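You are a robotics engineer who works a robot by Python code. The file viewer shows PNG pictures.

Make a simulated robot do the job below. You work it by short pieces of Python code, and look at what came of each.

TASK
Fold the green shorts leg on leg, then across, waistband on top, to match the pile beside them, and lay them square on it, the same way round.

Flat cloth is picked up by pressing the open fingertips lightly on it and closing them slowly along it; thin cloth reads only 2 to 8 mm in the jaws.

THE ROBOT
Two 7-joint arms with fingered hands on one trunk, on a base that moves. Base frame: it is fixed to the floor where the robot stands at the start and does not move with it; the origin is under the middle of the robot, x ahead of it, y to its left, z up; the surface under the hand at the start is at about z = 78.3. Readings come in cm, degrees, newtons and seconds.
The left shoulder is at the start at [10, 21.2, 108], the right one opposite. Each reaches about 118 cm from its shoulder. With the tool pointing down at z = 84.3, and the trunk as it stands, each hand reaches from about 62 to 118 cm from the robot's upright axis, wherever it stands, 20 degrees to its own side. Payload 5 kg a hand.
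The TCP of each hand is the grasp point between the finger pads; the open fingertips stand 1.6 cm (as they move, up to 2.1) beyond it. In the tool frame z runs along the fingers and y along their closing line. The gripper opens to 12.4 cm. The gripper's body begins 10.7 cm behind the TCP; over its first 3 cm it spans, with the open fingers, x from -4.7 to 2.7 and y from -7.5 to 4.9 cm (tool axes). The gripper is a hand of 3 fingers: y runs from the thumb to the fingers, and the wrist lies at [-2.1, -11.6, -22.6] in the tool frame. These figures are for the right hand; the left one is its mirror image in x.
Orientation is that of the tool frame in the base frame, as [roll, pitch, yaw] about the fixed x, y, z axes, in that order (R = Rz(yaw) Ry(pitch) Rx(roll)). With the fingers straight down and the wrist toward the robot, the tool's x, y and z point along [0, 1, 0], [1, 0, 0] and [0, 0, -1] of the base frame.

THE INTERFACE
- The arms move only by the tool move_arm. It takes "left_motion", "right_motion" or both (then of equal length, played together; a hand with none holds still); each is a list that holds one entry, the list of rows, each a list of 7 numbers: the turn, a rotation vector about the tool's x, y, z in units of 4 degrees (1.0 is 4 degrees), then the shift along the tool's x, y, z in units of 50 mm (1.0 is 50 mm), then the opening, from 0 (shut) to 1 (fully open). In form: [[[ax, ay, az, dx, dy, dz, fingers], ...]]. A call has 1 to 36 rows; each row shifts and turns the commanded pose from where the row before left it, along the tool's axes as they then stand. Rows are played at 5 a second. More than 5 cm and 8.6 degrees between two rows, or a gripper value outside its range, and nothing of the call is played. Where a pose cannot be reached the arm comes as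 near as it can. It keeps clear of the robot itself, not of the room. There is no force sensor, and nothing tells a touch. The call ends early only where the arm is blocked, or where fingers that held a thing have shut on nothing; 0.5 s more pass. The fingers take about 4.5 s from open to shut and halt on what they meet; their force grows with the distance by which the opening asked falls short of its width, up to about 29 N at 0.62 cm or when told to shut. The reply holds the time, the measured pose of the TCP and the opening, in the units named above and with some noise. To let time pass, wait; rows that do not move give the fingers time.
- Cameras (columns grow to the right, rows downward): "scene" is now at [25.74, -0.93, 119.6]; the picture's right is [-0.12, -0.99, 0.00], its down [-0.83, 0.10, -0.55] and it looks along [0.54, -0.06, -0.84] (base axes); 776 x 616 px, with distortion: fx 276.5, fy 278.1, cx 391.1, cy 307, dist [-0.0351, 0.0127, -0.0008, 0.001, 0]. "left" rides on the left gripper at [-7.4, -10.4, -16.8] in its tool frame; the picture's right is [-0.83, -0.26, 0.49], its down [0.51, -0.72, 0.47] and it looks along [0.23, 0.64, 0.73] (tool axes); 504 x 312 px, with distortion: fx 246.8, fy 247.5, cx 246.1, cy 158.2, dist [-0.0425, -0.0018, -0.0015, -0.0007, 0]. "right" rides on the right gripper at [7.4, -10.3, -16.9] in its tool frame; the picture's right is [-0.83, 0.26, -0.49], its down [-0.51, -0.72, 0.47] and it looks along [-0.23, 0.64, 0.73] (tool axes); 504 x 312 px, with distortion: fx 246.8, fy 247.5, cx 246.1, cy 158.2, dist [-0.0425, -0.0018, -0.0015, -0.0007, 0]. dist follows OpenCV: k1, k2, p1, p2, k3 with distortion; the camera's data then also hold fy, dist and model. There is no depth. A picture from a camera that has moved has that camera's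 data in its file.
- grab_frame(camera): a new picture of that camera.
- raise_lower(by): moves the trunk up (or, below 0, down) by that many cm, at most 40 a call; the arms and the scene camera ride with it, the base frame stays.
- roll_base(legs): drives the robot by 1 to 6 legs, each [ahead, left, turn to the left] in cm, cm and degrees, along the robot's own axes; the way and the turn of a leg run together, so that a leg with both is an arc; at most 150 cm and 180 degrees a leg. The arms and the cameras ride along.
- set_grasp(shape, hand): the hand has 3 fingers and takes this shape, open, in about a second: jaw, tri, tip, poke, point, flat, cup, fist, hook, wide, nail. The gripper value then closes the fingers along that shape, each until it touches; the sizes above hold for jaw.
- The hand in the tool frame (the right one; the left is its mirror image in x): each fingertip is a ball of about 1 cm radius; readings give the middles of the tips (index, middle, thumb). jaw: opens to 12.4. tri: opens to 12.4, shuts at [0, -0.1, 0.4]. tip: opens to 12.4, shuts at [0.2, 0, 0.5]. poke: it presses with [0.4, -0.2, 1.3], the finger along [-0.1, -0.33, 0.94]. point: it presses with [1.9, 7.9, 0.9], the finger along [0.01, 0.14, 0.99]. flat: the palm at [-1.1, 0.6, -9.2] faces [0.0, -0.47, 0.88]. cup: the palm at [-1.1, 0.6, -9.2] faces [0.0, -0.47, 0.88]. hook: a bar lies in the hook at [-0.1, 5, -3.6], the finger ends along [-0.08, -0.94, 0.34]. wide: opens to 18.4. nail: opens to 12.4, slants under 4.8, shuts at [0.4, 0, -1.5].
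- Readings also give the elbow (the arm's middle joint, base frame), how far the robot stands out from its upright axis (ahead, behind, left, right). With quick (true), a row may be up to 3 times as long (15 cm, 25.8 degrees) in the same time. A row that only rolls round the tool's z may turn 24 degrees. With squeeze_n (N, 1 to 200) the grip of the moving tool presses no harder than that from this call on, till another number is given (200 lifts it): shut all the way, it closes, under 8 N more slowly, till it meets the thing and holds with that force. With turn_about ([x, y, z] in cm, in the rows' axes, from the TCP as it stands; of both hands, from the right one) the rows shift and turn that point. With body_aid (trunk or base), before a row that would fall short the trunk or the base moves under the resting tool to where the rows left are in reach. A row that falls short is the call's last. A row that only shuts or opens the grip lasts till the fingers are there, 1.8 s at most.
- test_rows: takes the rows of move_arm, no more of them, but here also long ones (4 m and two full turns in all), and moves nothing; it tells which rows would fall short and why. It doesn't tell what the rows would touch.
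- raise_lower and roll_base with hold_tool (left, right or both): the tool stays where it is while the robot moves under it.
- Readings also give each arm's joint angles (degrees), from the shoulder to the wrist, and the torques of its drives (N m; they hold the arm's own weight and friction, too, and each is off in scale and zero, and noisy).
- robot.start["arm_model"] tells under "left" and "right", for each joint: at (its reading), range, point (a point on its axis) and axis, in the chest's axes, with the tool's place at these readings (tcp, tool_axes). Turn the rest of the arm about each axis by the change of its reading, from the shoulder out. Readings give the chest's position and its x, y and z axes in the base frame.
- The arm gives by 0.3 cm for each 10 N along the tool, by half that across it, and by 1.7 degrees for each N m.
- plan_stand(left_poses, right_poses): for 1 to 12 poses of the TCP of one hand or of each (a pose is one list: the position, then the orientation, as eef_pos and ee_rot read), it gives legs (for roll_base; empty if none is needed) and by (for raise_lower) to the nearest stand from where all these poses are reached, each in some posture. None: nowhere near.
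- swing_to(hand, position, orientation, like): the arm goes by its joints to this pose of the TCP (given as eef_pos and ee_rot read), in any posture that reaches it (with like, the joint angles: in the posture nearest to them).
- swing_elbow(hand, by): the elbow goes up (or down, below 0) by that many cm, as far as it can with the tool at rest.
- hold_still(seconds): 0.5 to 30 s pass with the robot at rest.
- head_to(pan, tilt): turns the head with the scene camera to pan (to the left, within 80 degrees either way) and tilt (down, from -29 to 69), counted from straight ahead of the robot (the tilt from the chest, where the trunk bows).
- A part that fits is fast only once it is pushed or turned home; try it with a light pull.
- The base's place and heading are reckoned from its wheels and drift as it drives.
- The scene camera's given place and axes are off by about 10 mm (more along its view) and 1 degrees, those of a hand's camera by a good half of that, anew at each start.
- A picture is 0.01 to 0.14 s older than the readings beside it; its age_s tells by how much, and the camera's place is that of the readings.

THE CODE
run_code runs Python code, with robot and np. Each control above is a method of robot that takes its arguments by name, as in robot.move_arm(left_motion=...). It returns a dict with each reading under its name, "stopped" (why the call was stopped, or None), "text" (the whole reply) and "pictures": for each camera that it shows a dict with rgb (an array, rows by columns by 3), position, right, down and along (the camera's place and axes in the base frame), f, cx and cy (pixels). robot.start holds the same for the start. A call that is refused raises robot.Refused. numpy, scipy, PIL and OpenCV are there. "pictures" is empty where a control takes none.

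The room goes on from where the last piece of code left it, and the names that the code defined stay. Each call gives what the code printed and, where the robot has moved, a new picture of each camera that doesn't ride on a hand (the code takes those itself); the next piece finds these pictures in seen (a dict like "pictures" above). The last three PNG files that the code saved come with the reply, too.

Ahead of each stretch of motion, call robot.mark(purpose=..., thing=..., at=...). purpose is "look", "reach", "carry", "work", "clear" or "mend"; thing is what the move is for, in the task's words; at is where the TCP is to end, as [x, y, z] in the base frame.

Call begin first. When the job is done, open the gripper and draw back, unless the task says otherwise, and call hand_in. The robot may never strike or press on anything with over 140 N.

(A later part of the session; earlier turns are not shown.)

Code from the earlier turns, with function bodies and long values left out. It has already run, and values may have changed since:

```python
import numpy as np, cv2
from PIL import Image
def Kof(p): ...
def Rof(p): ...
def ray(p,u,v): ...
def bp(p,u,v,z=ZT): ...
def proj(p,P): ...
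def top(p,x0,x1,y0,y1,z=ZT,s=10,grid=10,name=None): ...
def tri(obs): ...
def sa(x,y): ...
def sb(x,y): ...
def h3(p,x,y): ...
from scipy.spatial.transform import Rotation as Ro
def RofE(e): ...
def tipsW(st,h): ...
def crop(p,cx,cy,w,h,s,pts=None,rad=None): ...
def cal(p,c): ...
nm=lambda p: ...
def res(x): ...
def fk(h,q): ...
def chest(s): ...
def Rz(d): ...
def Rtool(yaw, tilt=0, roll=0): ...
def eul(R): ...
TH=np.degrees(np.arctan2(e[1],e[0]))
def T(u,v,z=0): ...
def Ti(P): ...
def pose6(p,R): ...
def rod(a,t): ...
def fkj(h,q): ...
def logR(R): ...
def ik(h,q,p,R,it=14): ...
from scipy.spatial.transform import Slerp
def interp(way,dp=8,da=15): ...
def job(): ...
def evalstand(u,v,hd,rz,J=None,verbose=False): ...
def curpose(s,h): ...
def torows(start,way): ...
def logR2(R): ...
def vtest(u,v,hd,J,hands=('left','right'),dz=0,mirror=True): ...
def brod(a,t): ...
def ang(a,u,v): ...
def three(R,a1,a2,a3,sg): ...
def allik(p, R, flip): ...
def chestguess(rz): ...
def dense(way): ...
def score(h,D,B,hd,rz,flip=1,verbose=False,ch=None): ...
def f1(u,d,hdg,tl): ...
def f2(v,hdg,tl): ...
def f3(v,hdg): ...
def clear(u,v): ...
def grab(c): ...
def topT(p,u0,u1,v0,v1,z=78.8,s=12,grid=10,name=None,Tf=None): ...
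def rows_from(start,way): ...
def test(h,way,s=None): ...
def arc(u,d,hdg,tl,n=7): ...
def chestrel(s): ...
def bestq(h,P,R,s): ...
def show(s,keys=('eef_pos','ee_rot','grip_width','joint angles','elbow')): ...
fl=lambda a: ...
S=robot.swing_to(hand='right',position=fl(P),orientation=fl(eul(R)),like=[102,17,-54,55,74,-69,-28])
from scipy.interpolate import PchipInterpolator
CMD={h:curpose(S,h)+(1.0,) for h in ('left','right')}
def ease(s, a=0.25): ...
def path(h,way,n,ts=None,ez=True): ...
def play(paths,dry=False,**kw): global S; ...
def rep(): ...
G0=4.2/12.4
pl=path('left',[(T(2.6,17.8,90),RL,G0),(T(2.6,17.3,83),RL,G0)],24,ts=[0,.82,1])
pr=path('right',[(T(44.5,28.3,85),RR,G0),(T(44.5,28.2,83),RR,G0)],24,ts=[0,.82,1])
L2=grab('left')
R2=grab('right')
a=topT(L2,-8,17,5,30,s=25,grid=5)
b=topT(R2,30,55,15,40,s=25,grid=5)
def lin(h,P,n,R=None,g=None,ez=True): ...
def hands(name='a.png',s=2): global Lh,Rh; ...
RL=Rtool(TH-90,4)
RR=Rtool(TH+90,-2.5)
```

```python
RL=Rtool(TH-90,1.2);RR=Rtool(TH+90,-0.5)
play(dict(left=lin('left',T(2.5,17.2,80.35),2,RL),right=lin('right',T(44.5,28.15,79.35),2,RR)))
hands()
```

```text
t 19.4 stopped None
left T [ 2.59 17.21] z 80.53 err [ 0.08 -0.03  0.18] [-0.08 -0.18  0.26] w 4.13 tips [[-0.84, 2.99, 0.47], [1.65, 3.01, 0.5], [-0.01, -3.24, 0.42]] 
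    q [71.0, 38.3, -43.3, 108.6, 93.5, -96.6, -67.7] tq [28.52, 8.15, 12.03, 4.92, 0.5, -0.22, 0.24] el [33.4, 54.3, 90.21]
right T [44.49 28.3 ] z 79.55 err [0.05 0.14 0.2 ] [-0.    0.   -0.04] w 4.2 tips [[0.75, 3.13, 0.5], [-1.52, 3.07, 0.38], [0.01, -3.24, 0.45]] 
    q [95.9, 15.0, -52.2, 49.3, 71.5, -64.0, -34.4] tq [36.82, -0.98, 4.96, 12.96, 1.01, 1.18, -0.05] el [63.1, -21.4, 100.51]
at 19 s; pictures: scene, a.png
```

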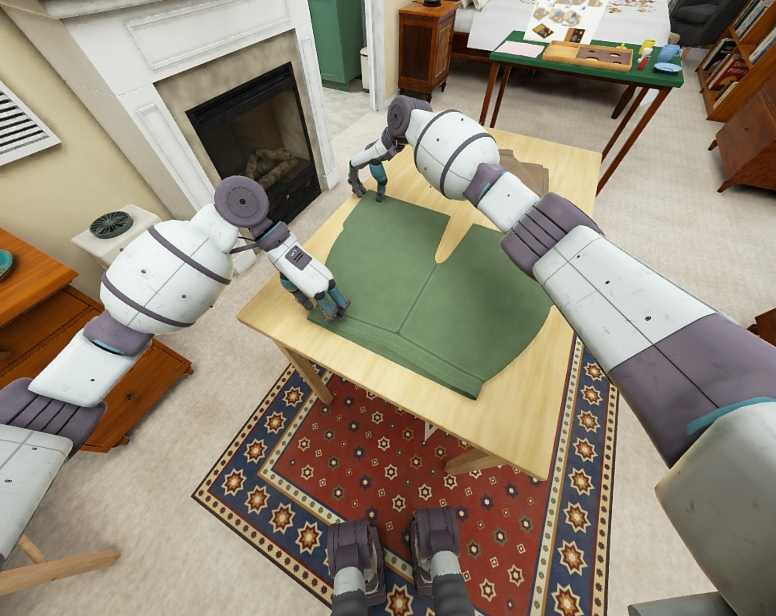

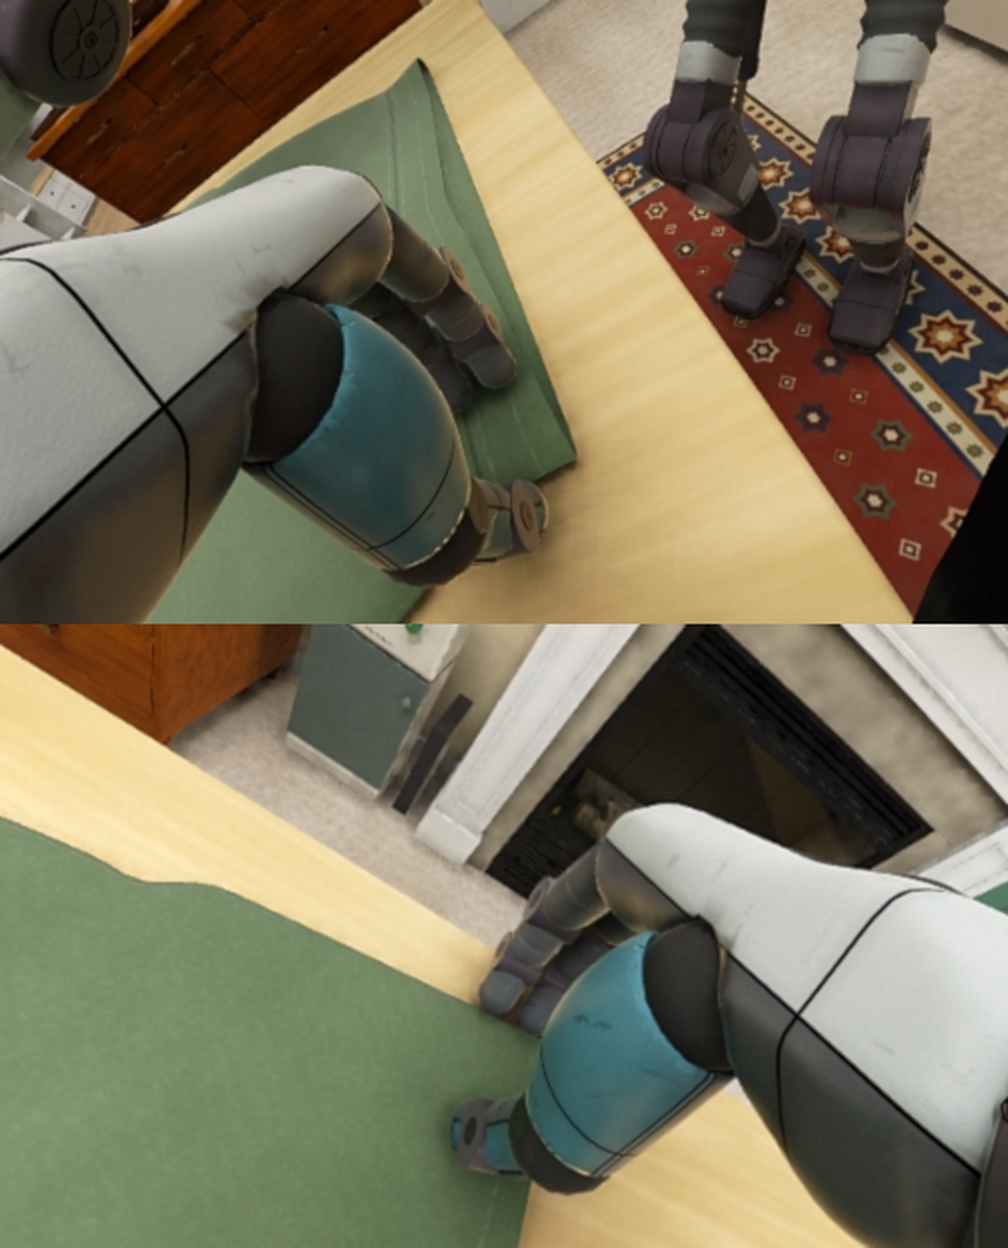

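```python
RR=Rtool(TH+90,-2.5)
def closing(h,shift,n=10,R=None,hold=3,dz=0):
    p,R0_,g=CMD[h];R=R0_ if R is None else R
    W=[(p+shift*(k/n)+np.array([0,0,dz*min(1,k/2)]),R,g*(1-k/n)) for k in range(1,n+1)]
    return W+[W[-1]]*hold
ev=T(0,1)-T(0,0);eu=T(1,0)-T(0,0)
robot.mark(purpose='reach',thing='green shorts, pinch the left edge',at=fl(T(2.5,15.5,80.4)))
play(dict(left=closing('left',-1.7*ev),right=closing('right',-1.7*ev,R=RR,dz=-0.05)))
hands()
```

```text
t 22.5 stopped None
left T [ 2.43 15.59] z 80.49 err [-0.02  0.11  0.14] [ 0.05 -0.13  0.16] w 0.36 tips [[-0.59, 0.93, 0.51], [1.49, 0.61, 0.17], [0.25, -0.17, -0.06]] 
    q [70.8, 37.6, -43.9, 110.0, 92.8, -96.3, -65.9] tq [29.81, 8.17, 13.15, 6.62, 0.84, 0.49, 0.27] el [33.59, 53.81, 89.79]
right T [44.37 26.63] z 79.59 err [-0.04  0.22  0.29] [0.45 0.01 0.06] w 0.6 tips [[0.92, 1.39, 0.56], [-1.57, 0.73, 0.18], [0.18, -0.29, 0.05]] 
    q [95.9, 16.9, -53.9, 51.7, 72.2, -65.2, -33.0] tq [35.42, 1.28, 4.23, 9.47, 0.28, 0.83, -0.44] el [63.01, -23.0, 100.61]
at 22 s; pictures: scene, a.png
```

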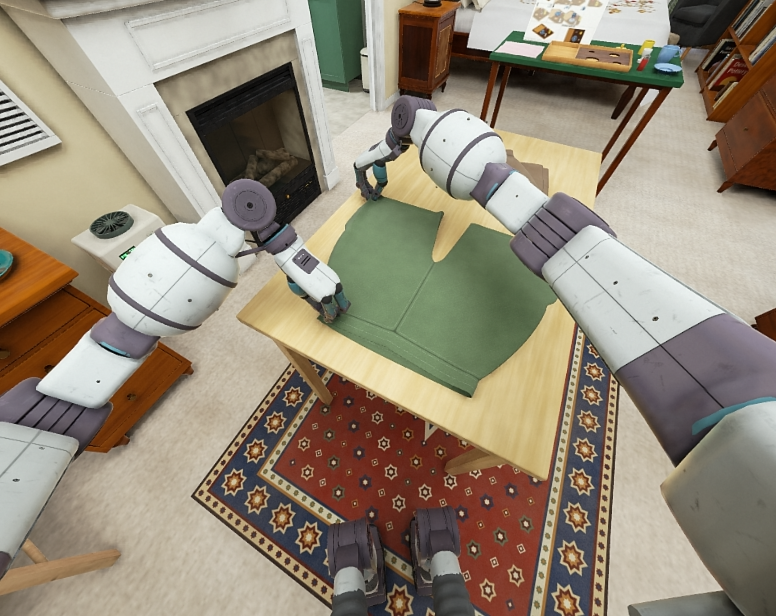

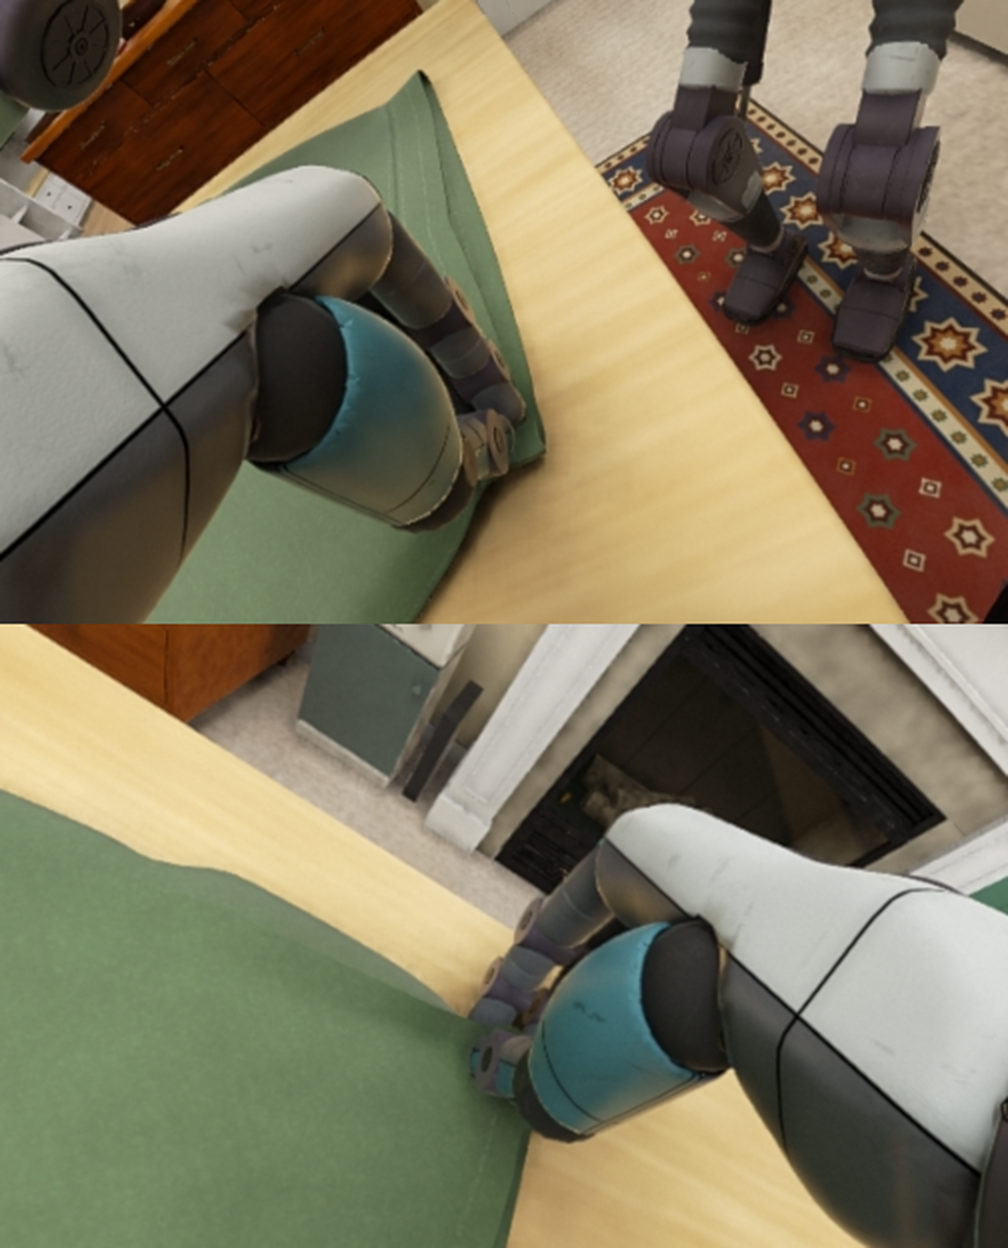

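```python
S2=grab('scene')
topT(S2,-10,60,-40,40,name='a.png',s=15,grid=5)
a,_,_=crop(Lh,245,210,110,110,7);b,_,_=crop(Rh,245,205,110,110,7);Image.fromarray(np.hstack([a,b])).save('b.png')
a,_,_=crop(S2,330,305,70,70,11);b,_,_=crop(S2,372,195,70,70,11);Image.fromarray(np.hstack([a,b])).save('c.png')
```

```text
at 22 s; pictures: a.png, b.png, c.png
```

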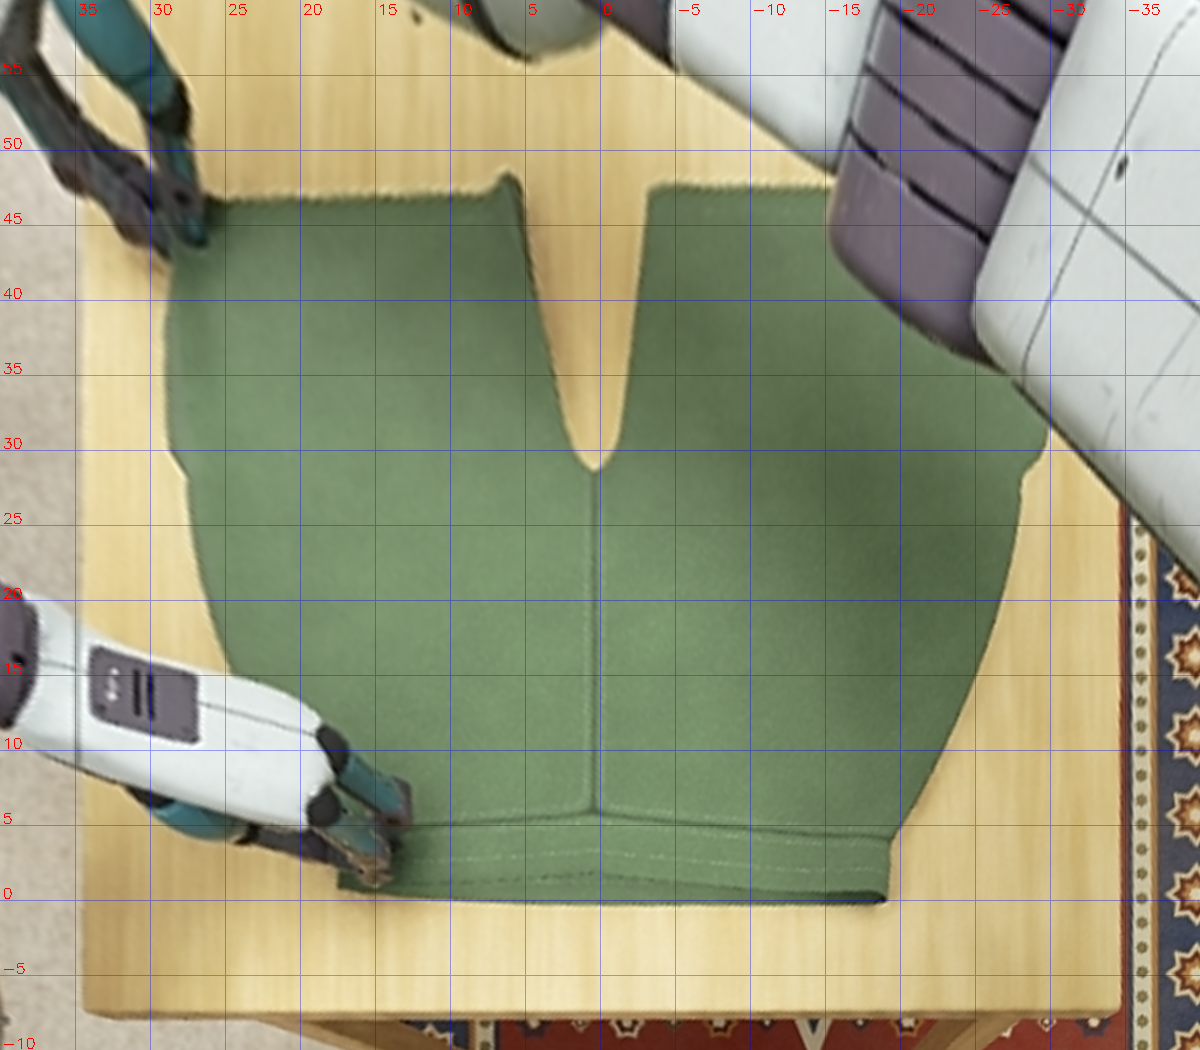

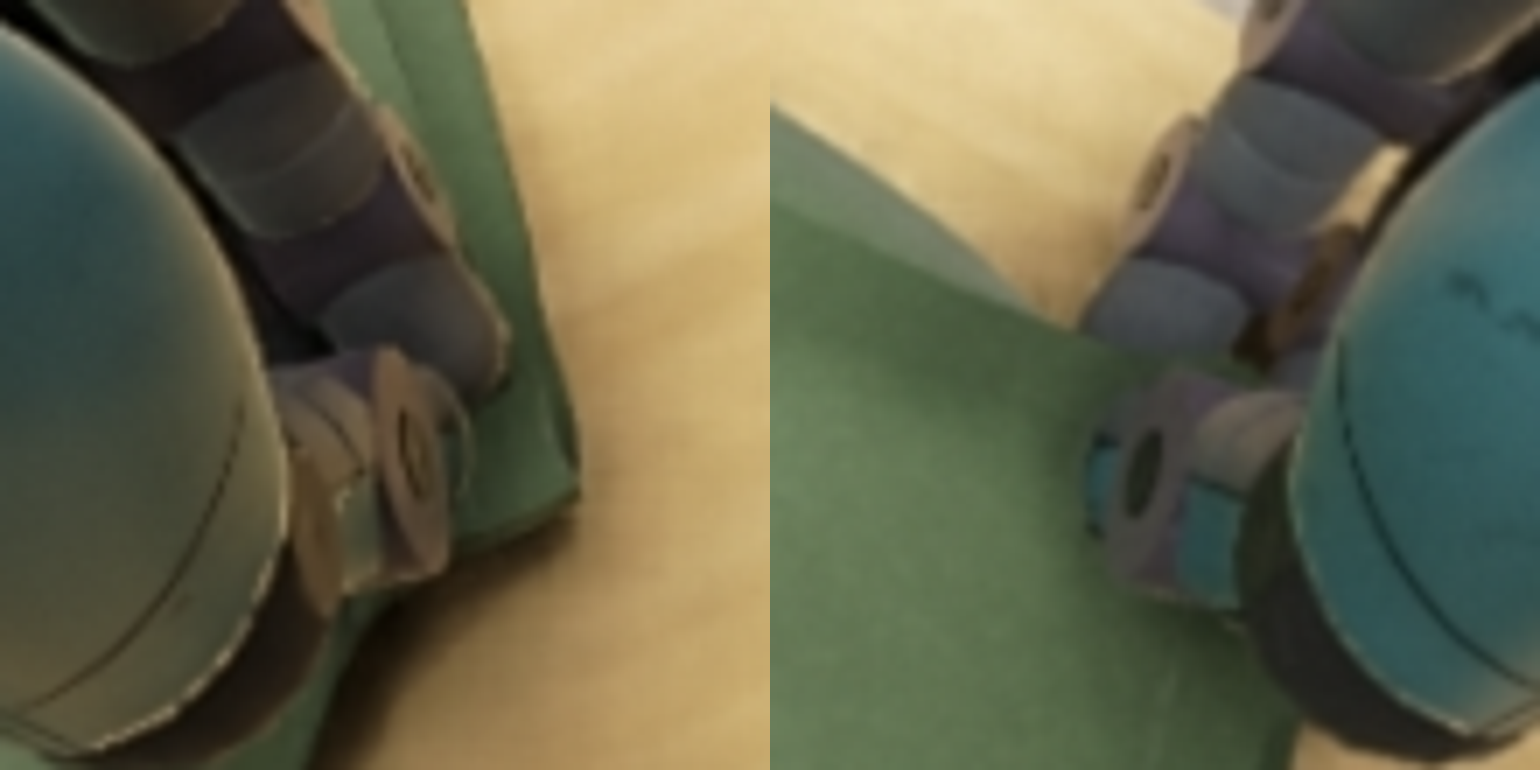

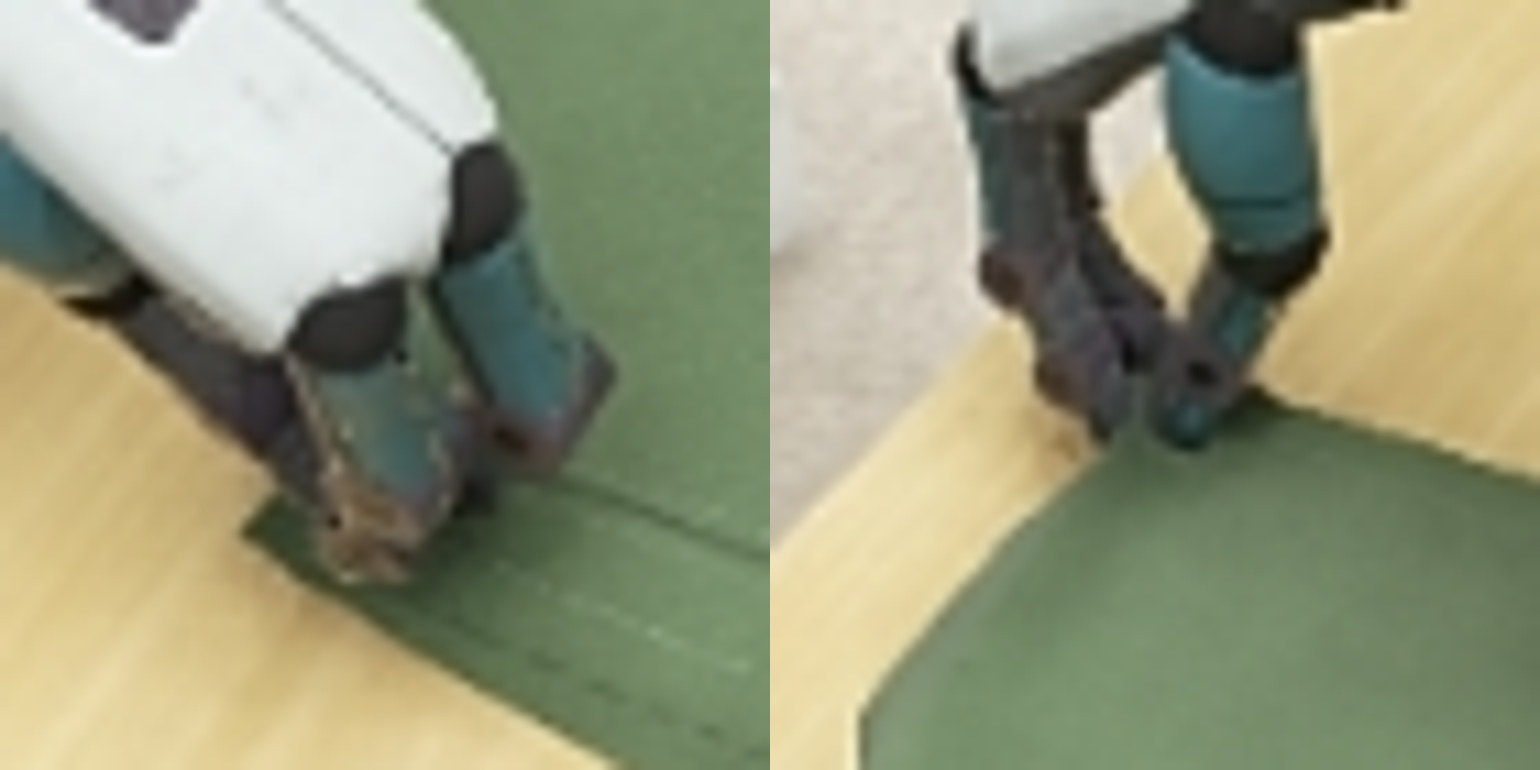

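```python
V0=0.3
ARC={'left':dict(u=2.5,L=15.5-V0,z=80.4,tl=-50,t0=1.2,hd=-90),'right':dict(u=44.5,L=26.45-V0,z=79.5,tl=40,t0=-2.5,hd=90)}
def sm(x): x=np.clip(x,0,1);return x*x*(3-2*x)
def arcpose(h,th):
    a=ARC[h];t=np.radians(th);k=1-.09*max(np.sin(t),0)**.7-.07*np.sin(2*t)**2
    f=sm((th-45)/125)
    return T(a['u'],V0+a['L']*k*np.cos(t),a['z']+a['L']*k*np.sin(t)),Rtool(TH+a['hd'],a['t0']*(1-f)+a['tl']*f),0.
def arcpath(t0,t1,n):
    s=ease(np.arange(1,n+1)/n)
    return {h:[arcpose(h,t0+(t1-t0)*x) for x in s] for h in ARC}
robot.mark(purpose='work',thing='green shorts, fold leg on leg',at=fl(T(44.5,-26,82)))
play(arcpath(0,45,12))
hands()
S2=grab('scene');a,_,_=crop(S2,430,270,320,300,4);Image.fromarray(a).save('b.png')
```

```text
t 25.3 stopped stopped in row 12 (left hand): the held thing left the tool; the commanded pose is now the measured one
left T [2.56 9.62] z 89.6 err [ 0.09  0.05 -0.04] [ 0.14 -0.18  0.26] w 0.0 tips [[-0.95, 0.63, 0.5], [1.57, 0.63, 0.47], [0.04, -0.82, 0.25]] 
    q [76.6, 33.5, -43.2, 117.3, 96.4, -98.7, -52.0] tq [32.67, 4.83, 13.5, 4.85, 1.08, 0.56, 0.3] el [38.08, 51.69, 91.5]
right T [44.61 16.25] z 95.32 err [ 0.12  0.   -0.07] [ 0.31 -0.04 -0.04] w 0.48 tips [[0.76, 1.44, 0.49], [-1.57, 0.73, 0.18], [0.18, -0.29, 0.05]] 
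    q [99.2, 30.4, -49.5, 72.6, 76.0, -78.2, -23.5] tq [36.43, 4.01, 9.05, 10.36, 1.27, 1.7, 0.03] el [62.2, -34.02, 104.8]
at 26 s; pictures: scene, a.png, b.png
```

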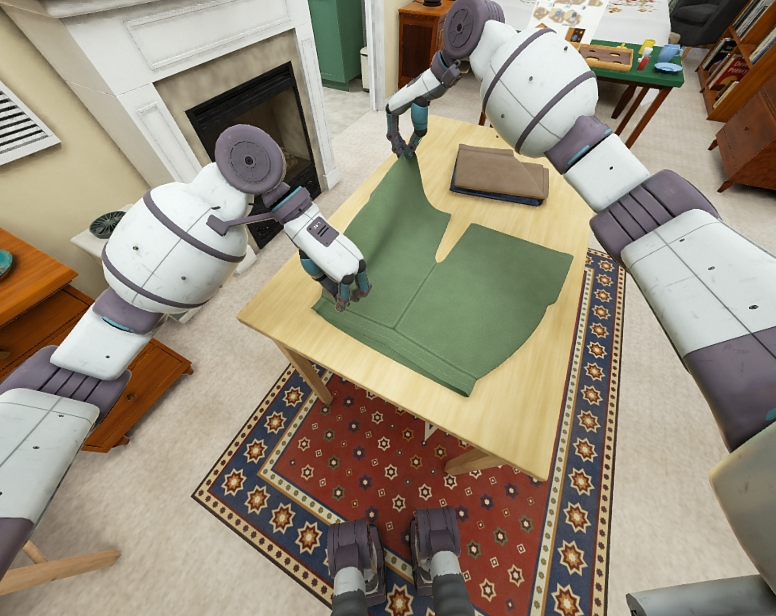

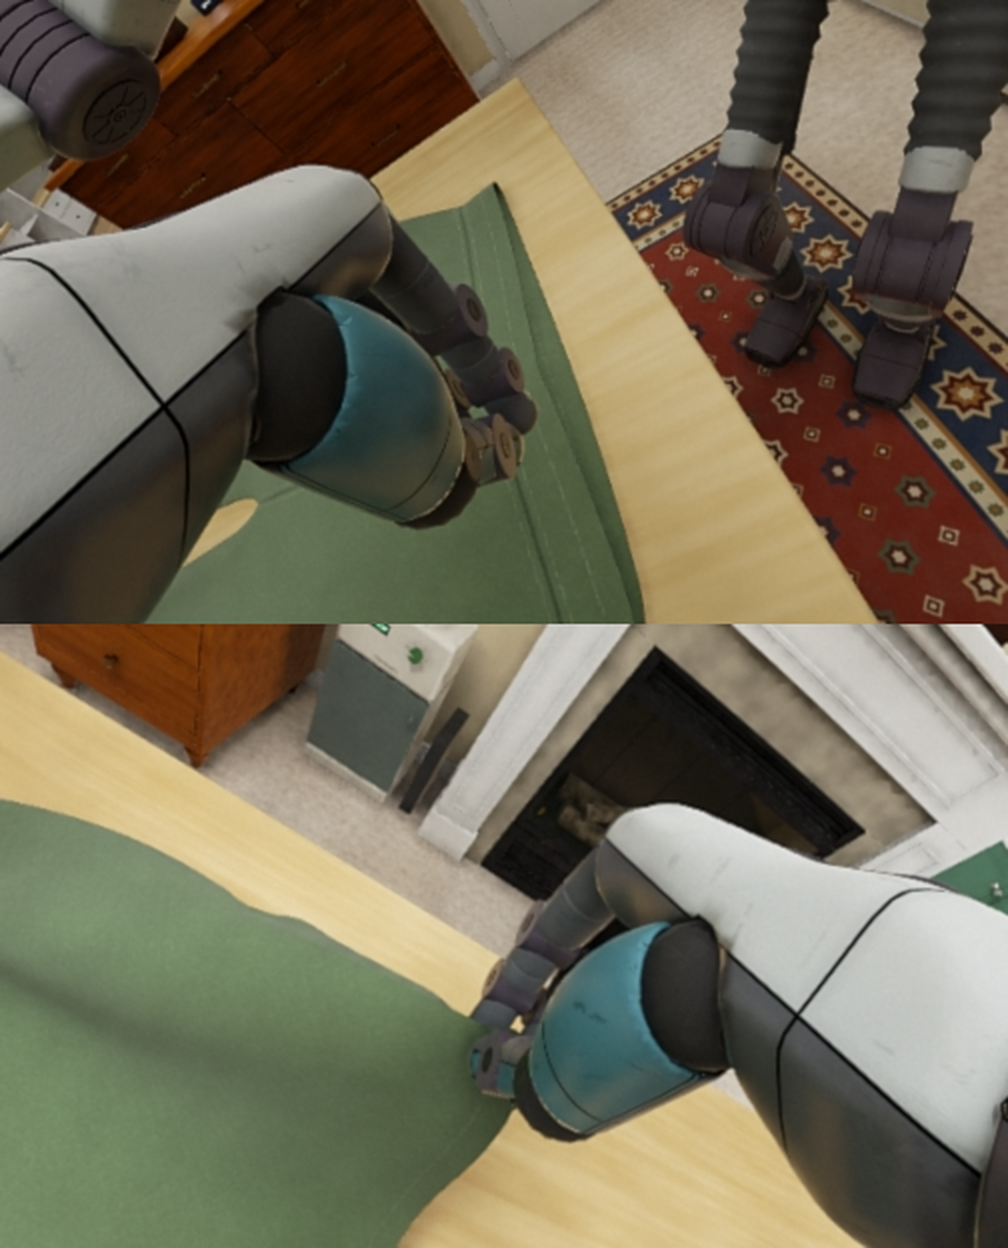

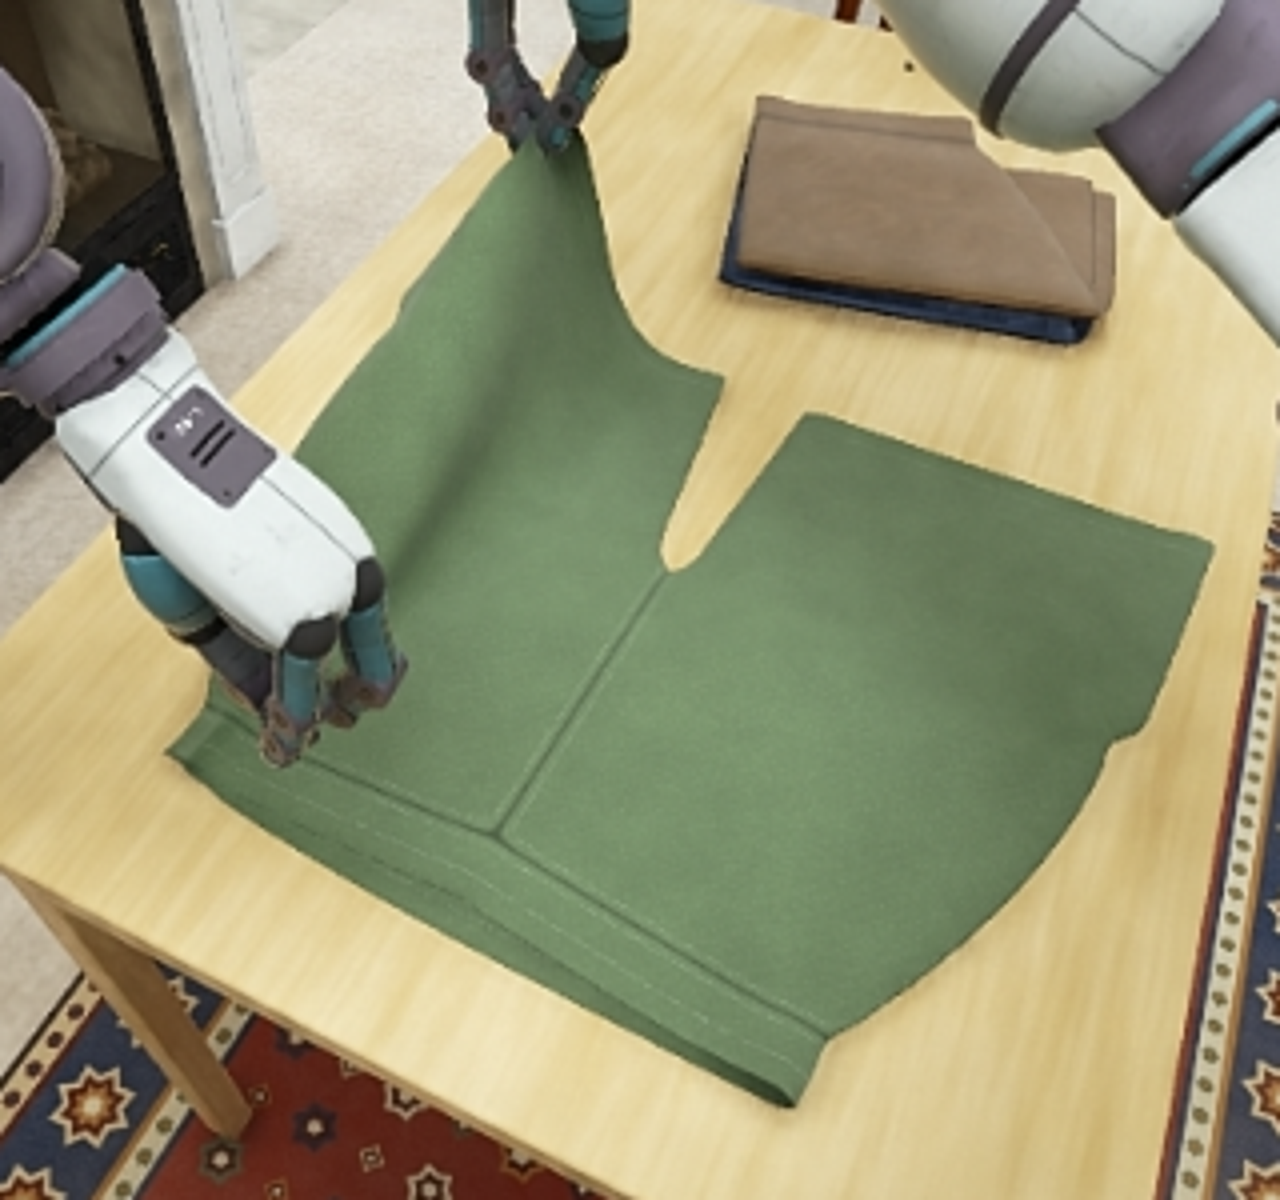

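```python
CMD={h:curpose(S,h)+(0.,) for h in ('left','right')}
robot.mark(purpose='mend',thing='green shorts, waistband corner that slipped out',at=fl(T(2.8,18,84.5)))
G1=7.0/12.4
pl=path('left',[(T(2.8,18.0,85),Rtool(TH-90,1.5),G1)],12)
pl=[(p,R,min(G1,G1*(k+1)/10)) for k,(p,R,g) in enumerate(pl)]
play(dict(left=pl))
hands()
S2=grab('scene');a,x0,y0=crop(S2,335,305,110,110,9);Image.fromarray(a).save('b.png');print(x0,y0)
a=topT(Lh,-8,17,5,30,s=25,grid=5);b=topT(S2,-8,17,5,30,s=25,grid=5);Image.fromarray(np.hstack([a,b])).save('c.png')
```

```text
t 28.8 stopped None
left T [ 2.82 17.96] z 85.02 err [ 0.   -0.04  0.02] [-0.18 -0.14  0.16] w 6.82 tips [[-0.9, 4.39, 0.53], [1.61, 4.57, 0.45], [0.08, -4.53, 0.45]] 
    q [73.9, 38.0, -41.1, 109.2, 96.8, -99.5, -65.0] tq [33.17, 7.64, 13.53, 6.35, 1.07, 0.47, 0.28] el [34.89, 54.39, 91.6]
right T [44.61 16.23] z 95.29 err [ 0.   -0.02 -0.03] [-0.05  0.13  0.  ] w 0.48 tips [[0.76, 1.44, 0.49], [-1.57, 0.73, 0.18], [0.18, -0.29, 0.05]] 
    q [99.2, 30.4, -49.5, 72.5, 76.0, -78.2, -23.6] tq [37.69, 2.89, 9.18, 10.79, 1.07, 1.5, -0.09] el [62.2, -34.02, 104.8]
280 250
at 29 s; pictures: scene, a.png, b.png, c.png
```

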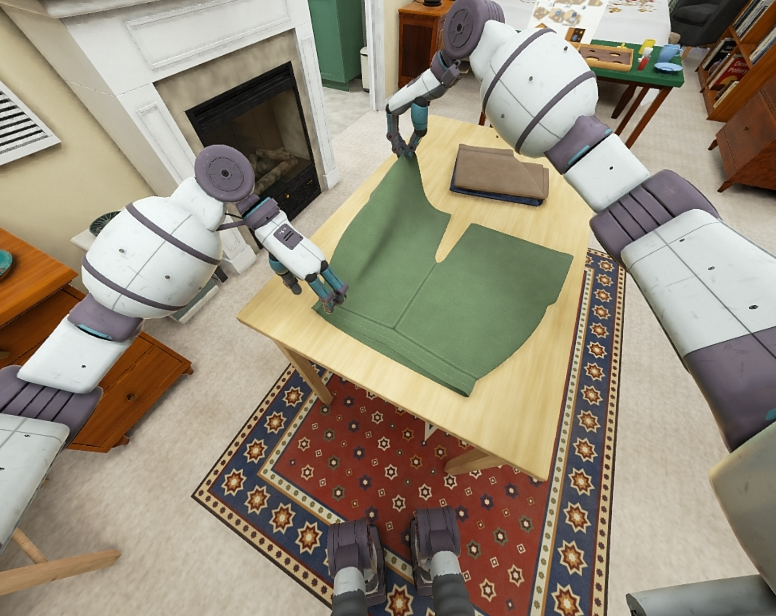

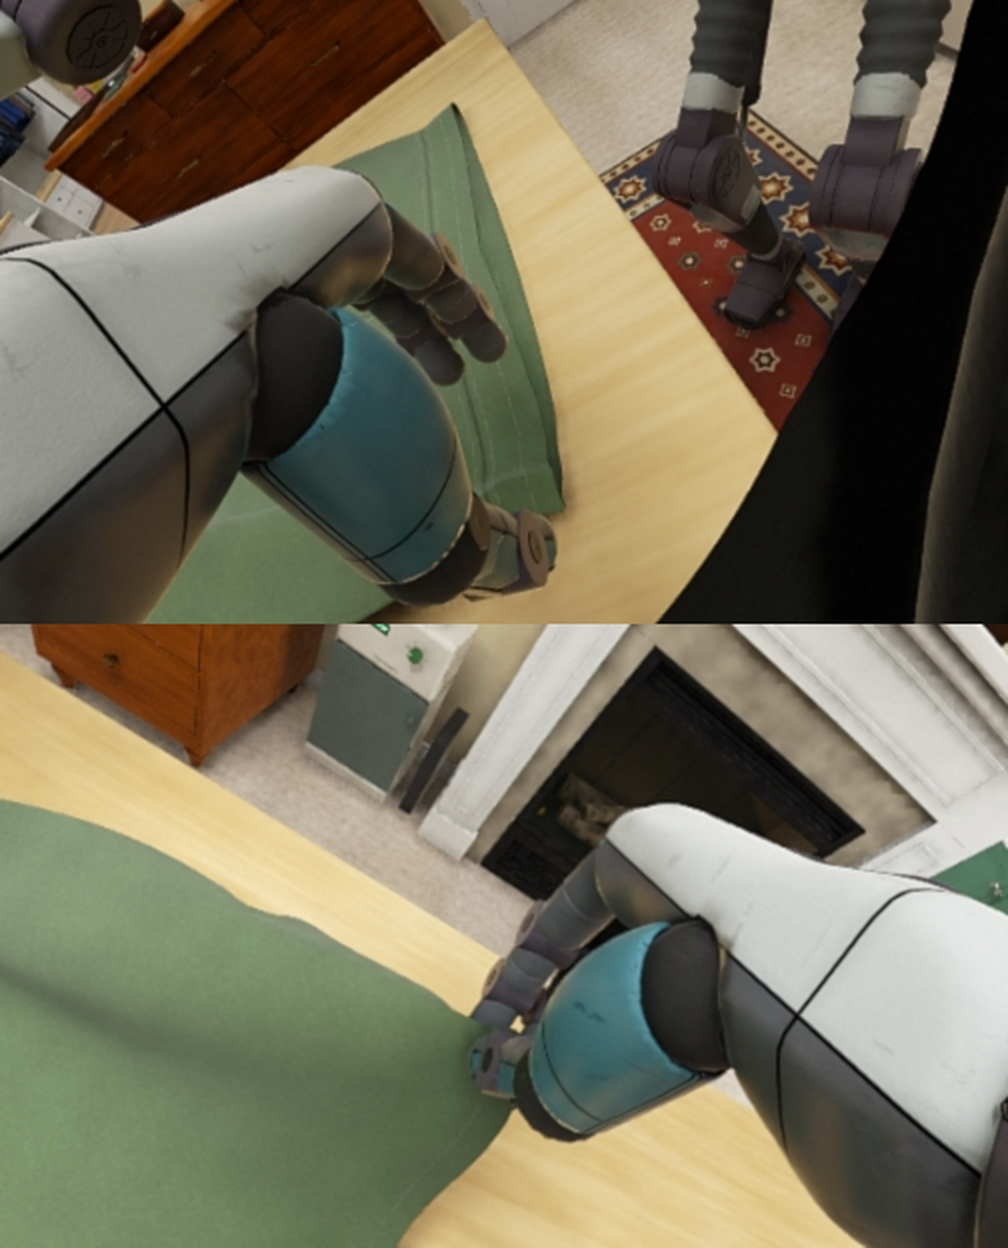

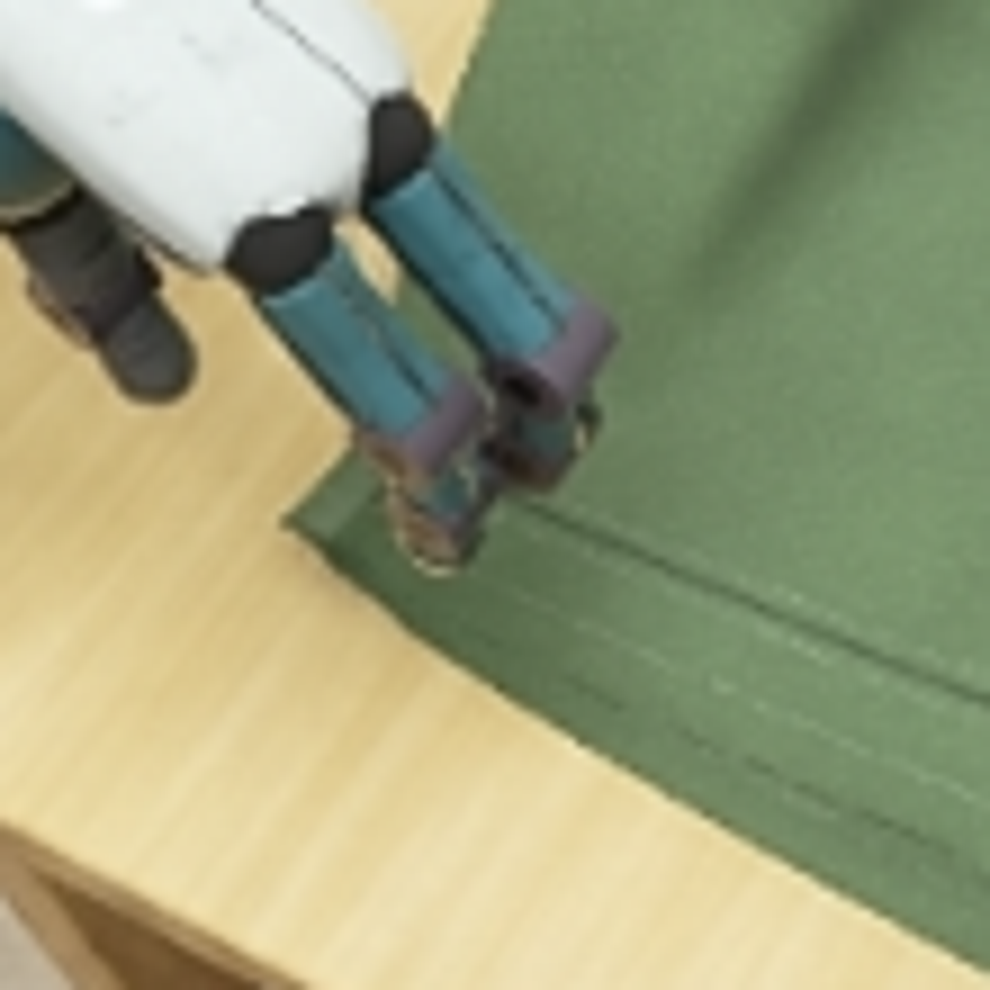

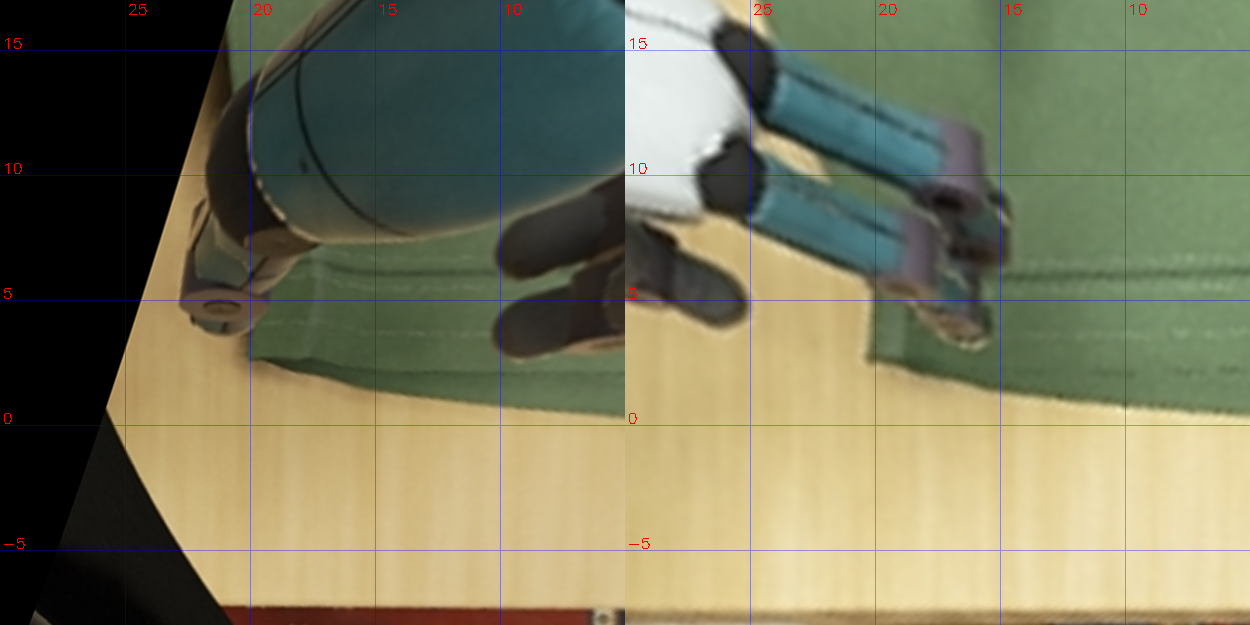

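```python
G1=6.2/12.4
robot.mark(purpose='mend',thing='green shorts, pinch the waistband corner again',at=fl(T(4.8,12.6,80.4)))
play(dict(left=path('left',[(T(4.8,15.6,82),Rtool(TH-90,0.3),G1),(T(4.8,15.5,80.3),Rtool(TH-90,0.3),G1)],8,ts=[0,.65,1])))
play(dict(left=closing('left',-3.1*ev,n=14)))
hands()
S2=grab('scene');a,x0,y0=crop(S2,335,305,80,80,10);b,_,_=crop(Lh,245,210,100,100,8);Image.fromarray(np.hstack([a,b])).save('b.png')
```

```text
t 30.7 stopped None
left T [ 4.84 15.44] z 80.51 err [ 0.02 -0.07  0.21] [-0.58 -0.06  0.26] w 6.17 tips [[-0.76, 4.04, 0.57], [1.59, 3.93, 0.5], [0.04, -4.25, 0.41]] 
    q [72.2, 35.0, -44.3, 107.3, 91.5, -96.9, -66.1] tq [30.78, 6.28, 12.33, 5.61, 0.55, 0.11, 0.16] el [35.41, 52.19, 89.6]
right T [44.58 16.22] z 95.31 err [-0.03 -0.01 -0.01] [-0.05  0.13  0.  ] w 0.48 tips [[0.76, 1.44, 0.49], [-1.57, 0.73, 0.18], [0.18, -0.29, 0.05]] 
    q [99.2, 30.4, -49.5, 72.5, 76.0, -78.2, -23.6] tq [36.69, 4.32, 8.79, 10.35, 1.12, 1.61, -0.22] el [62.2, -34.02, 104.8]
t 34.2 stopped None
left T [ 4.81 12.43] z 80.53 err [0.02 0.02 0.23] [-0.    0.    0.36] w 1.39 tips [[-0.85, 1.34, 0.46], [1.61, 1.49, 0.34], [-0.03, -1.01, 0.06]] 
    q [71.9, 33.4, -45.5, 109.7, 89.9, -96.3, -62.6] tq [29.1, 4.52, 10.22, 6.21, 0.75, 0.35, 0.24] el [35.8, 51.2, 88.91]
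right T [44.57 16.23] z 95.31 err [-0.04  0.   -0.01] [-0.05  0.13  0.  ] w 0.48 tips [[0.76, 1.44, 0.49], [-1.57, 0.73, 0.18], [0.18, -0.29, 0.05]] 
    q [99.2, 30.4, -49.5, 72.5, 76.0, -78.2, -23.6] tq [36.91, 4.26, 9.04, 10.24, 1.0, 1.44, -0.03] el [62.2, -34.02, 104.8]
at 34 s; pictures: scene, a.png, b.png
```

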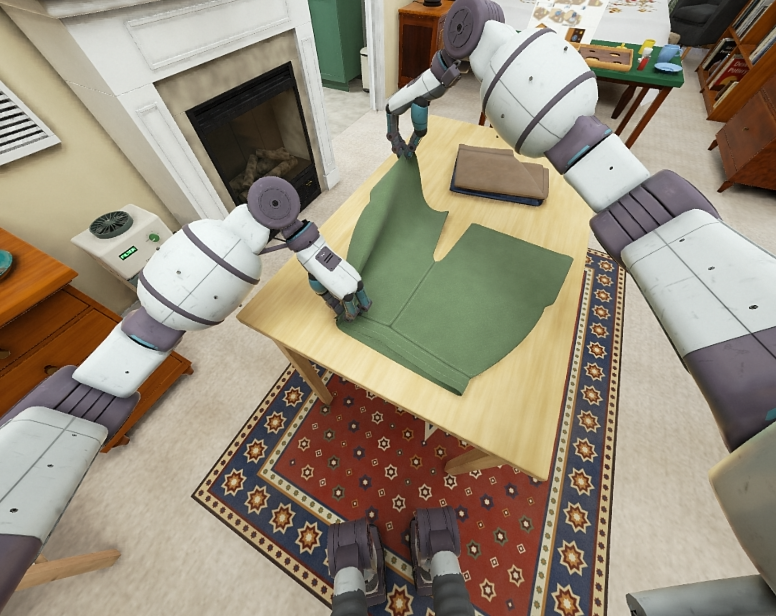

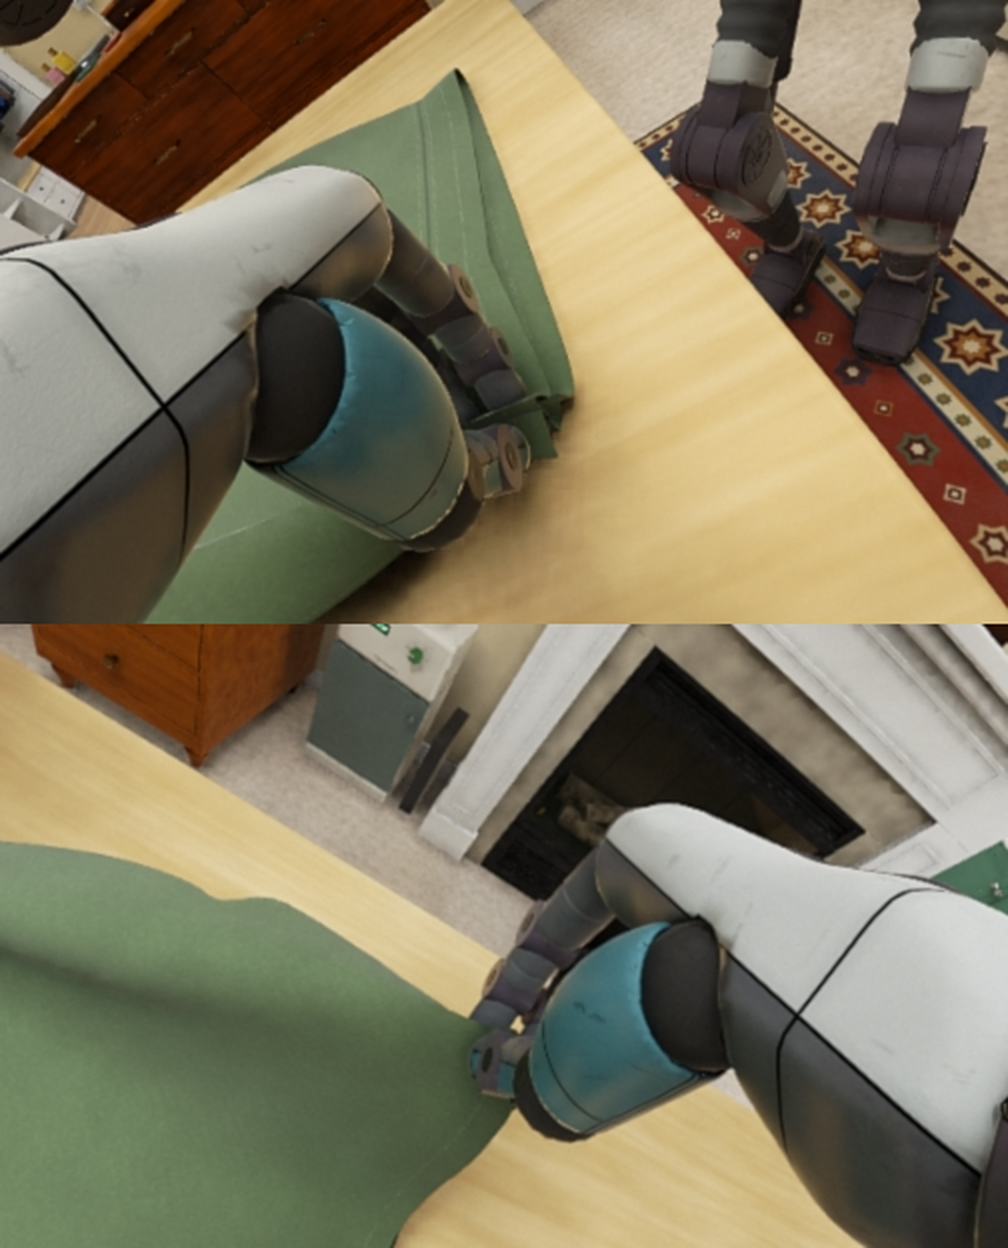

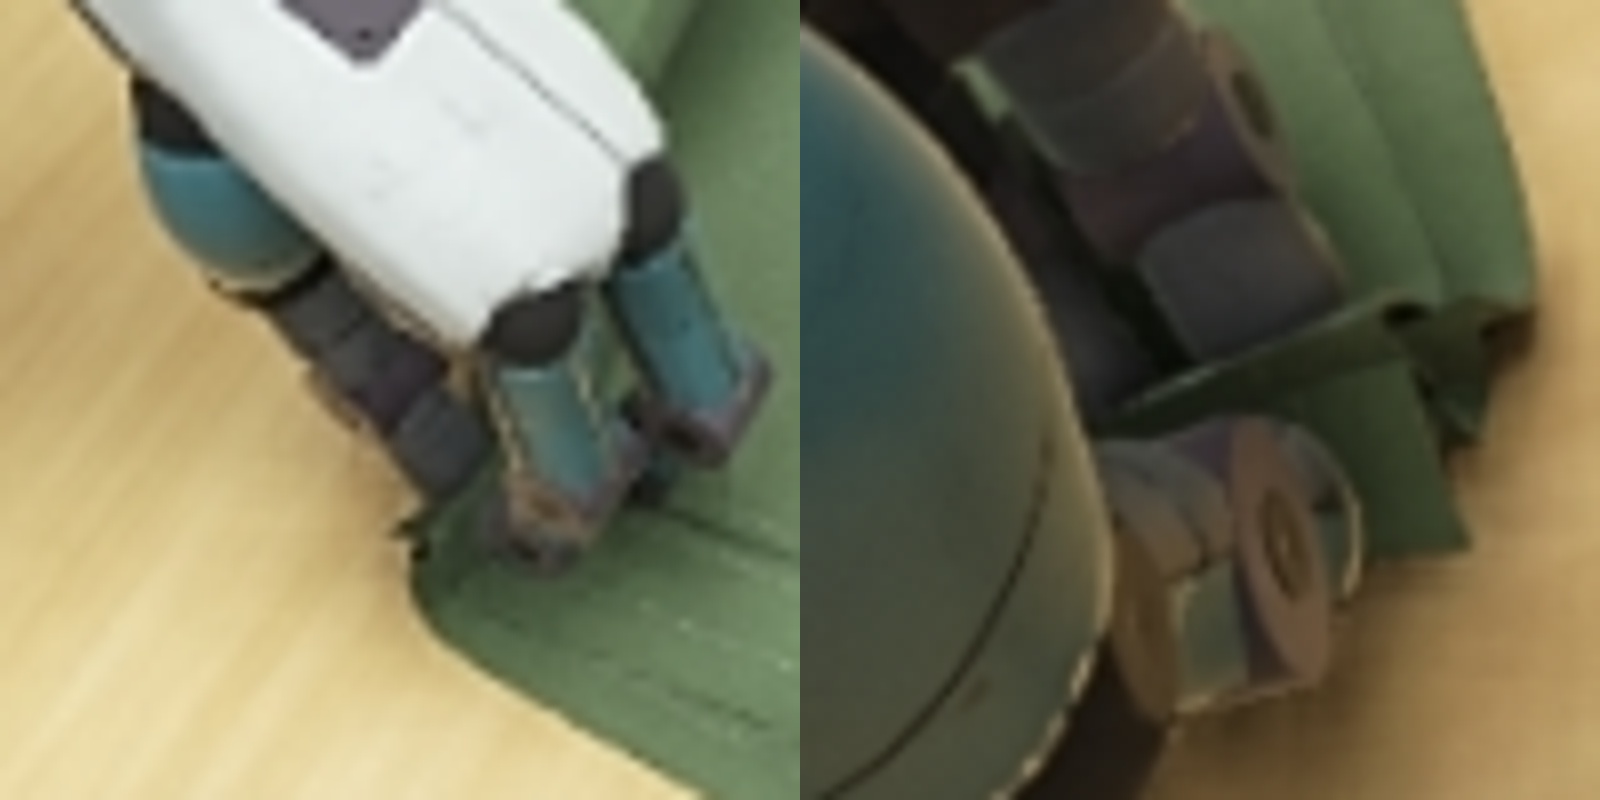

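```python
topT(S2,-10,60,-40,40,name='a.png',s=15,grid=5);
```

```text
at 34 s; pictures: a.png
```

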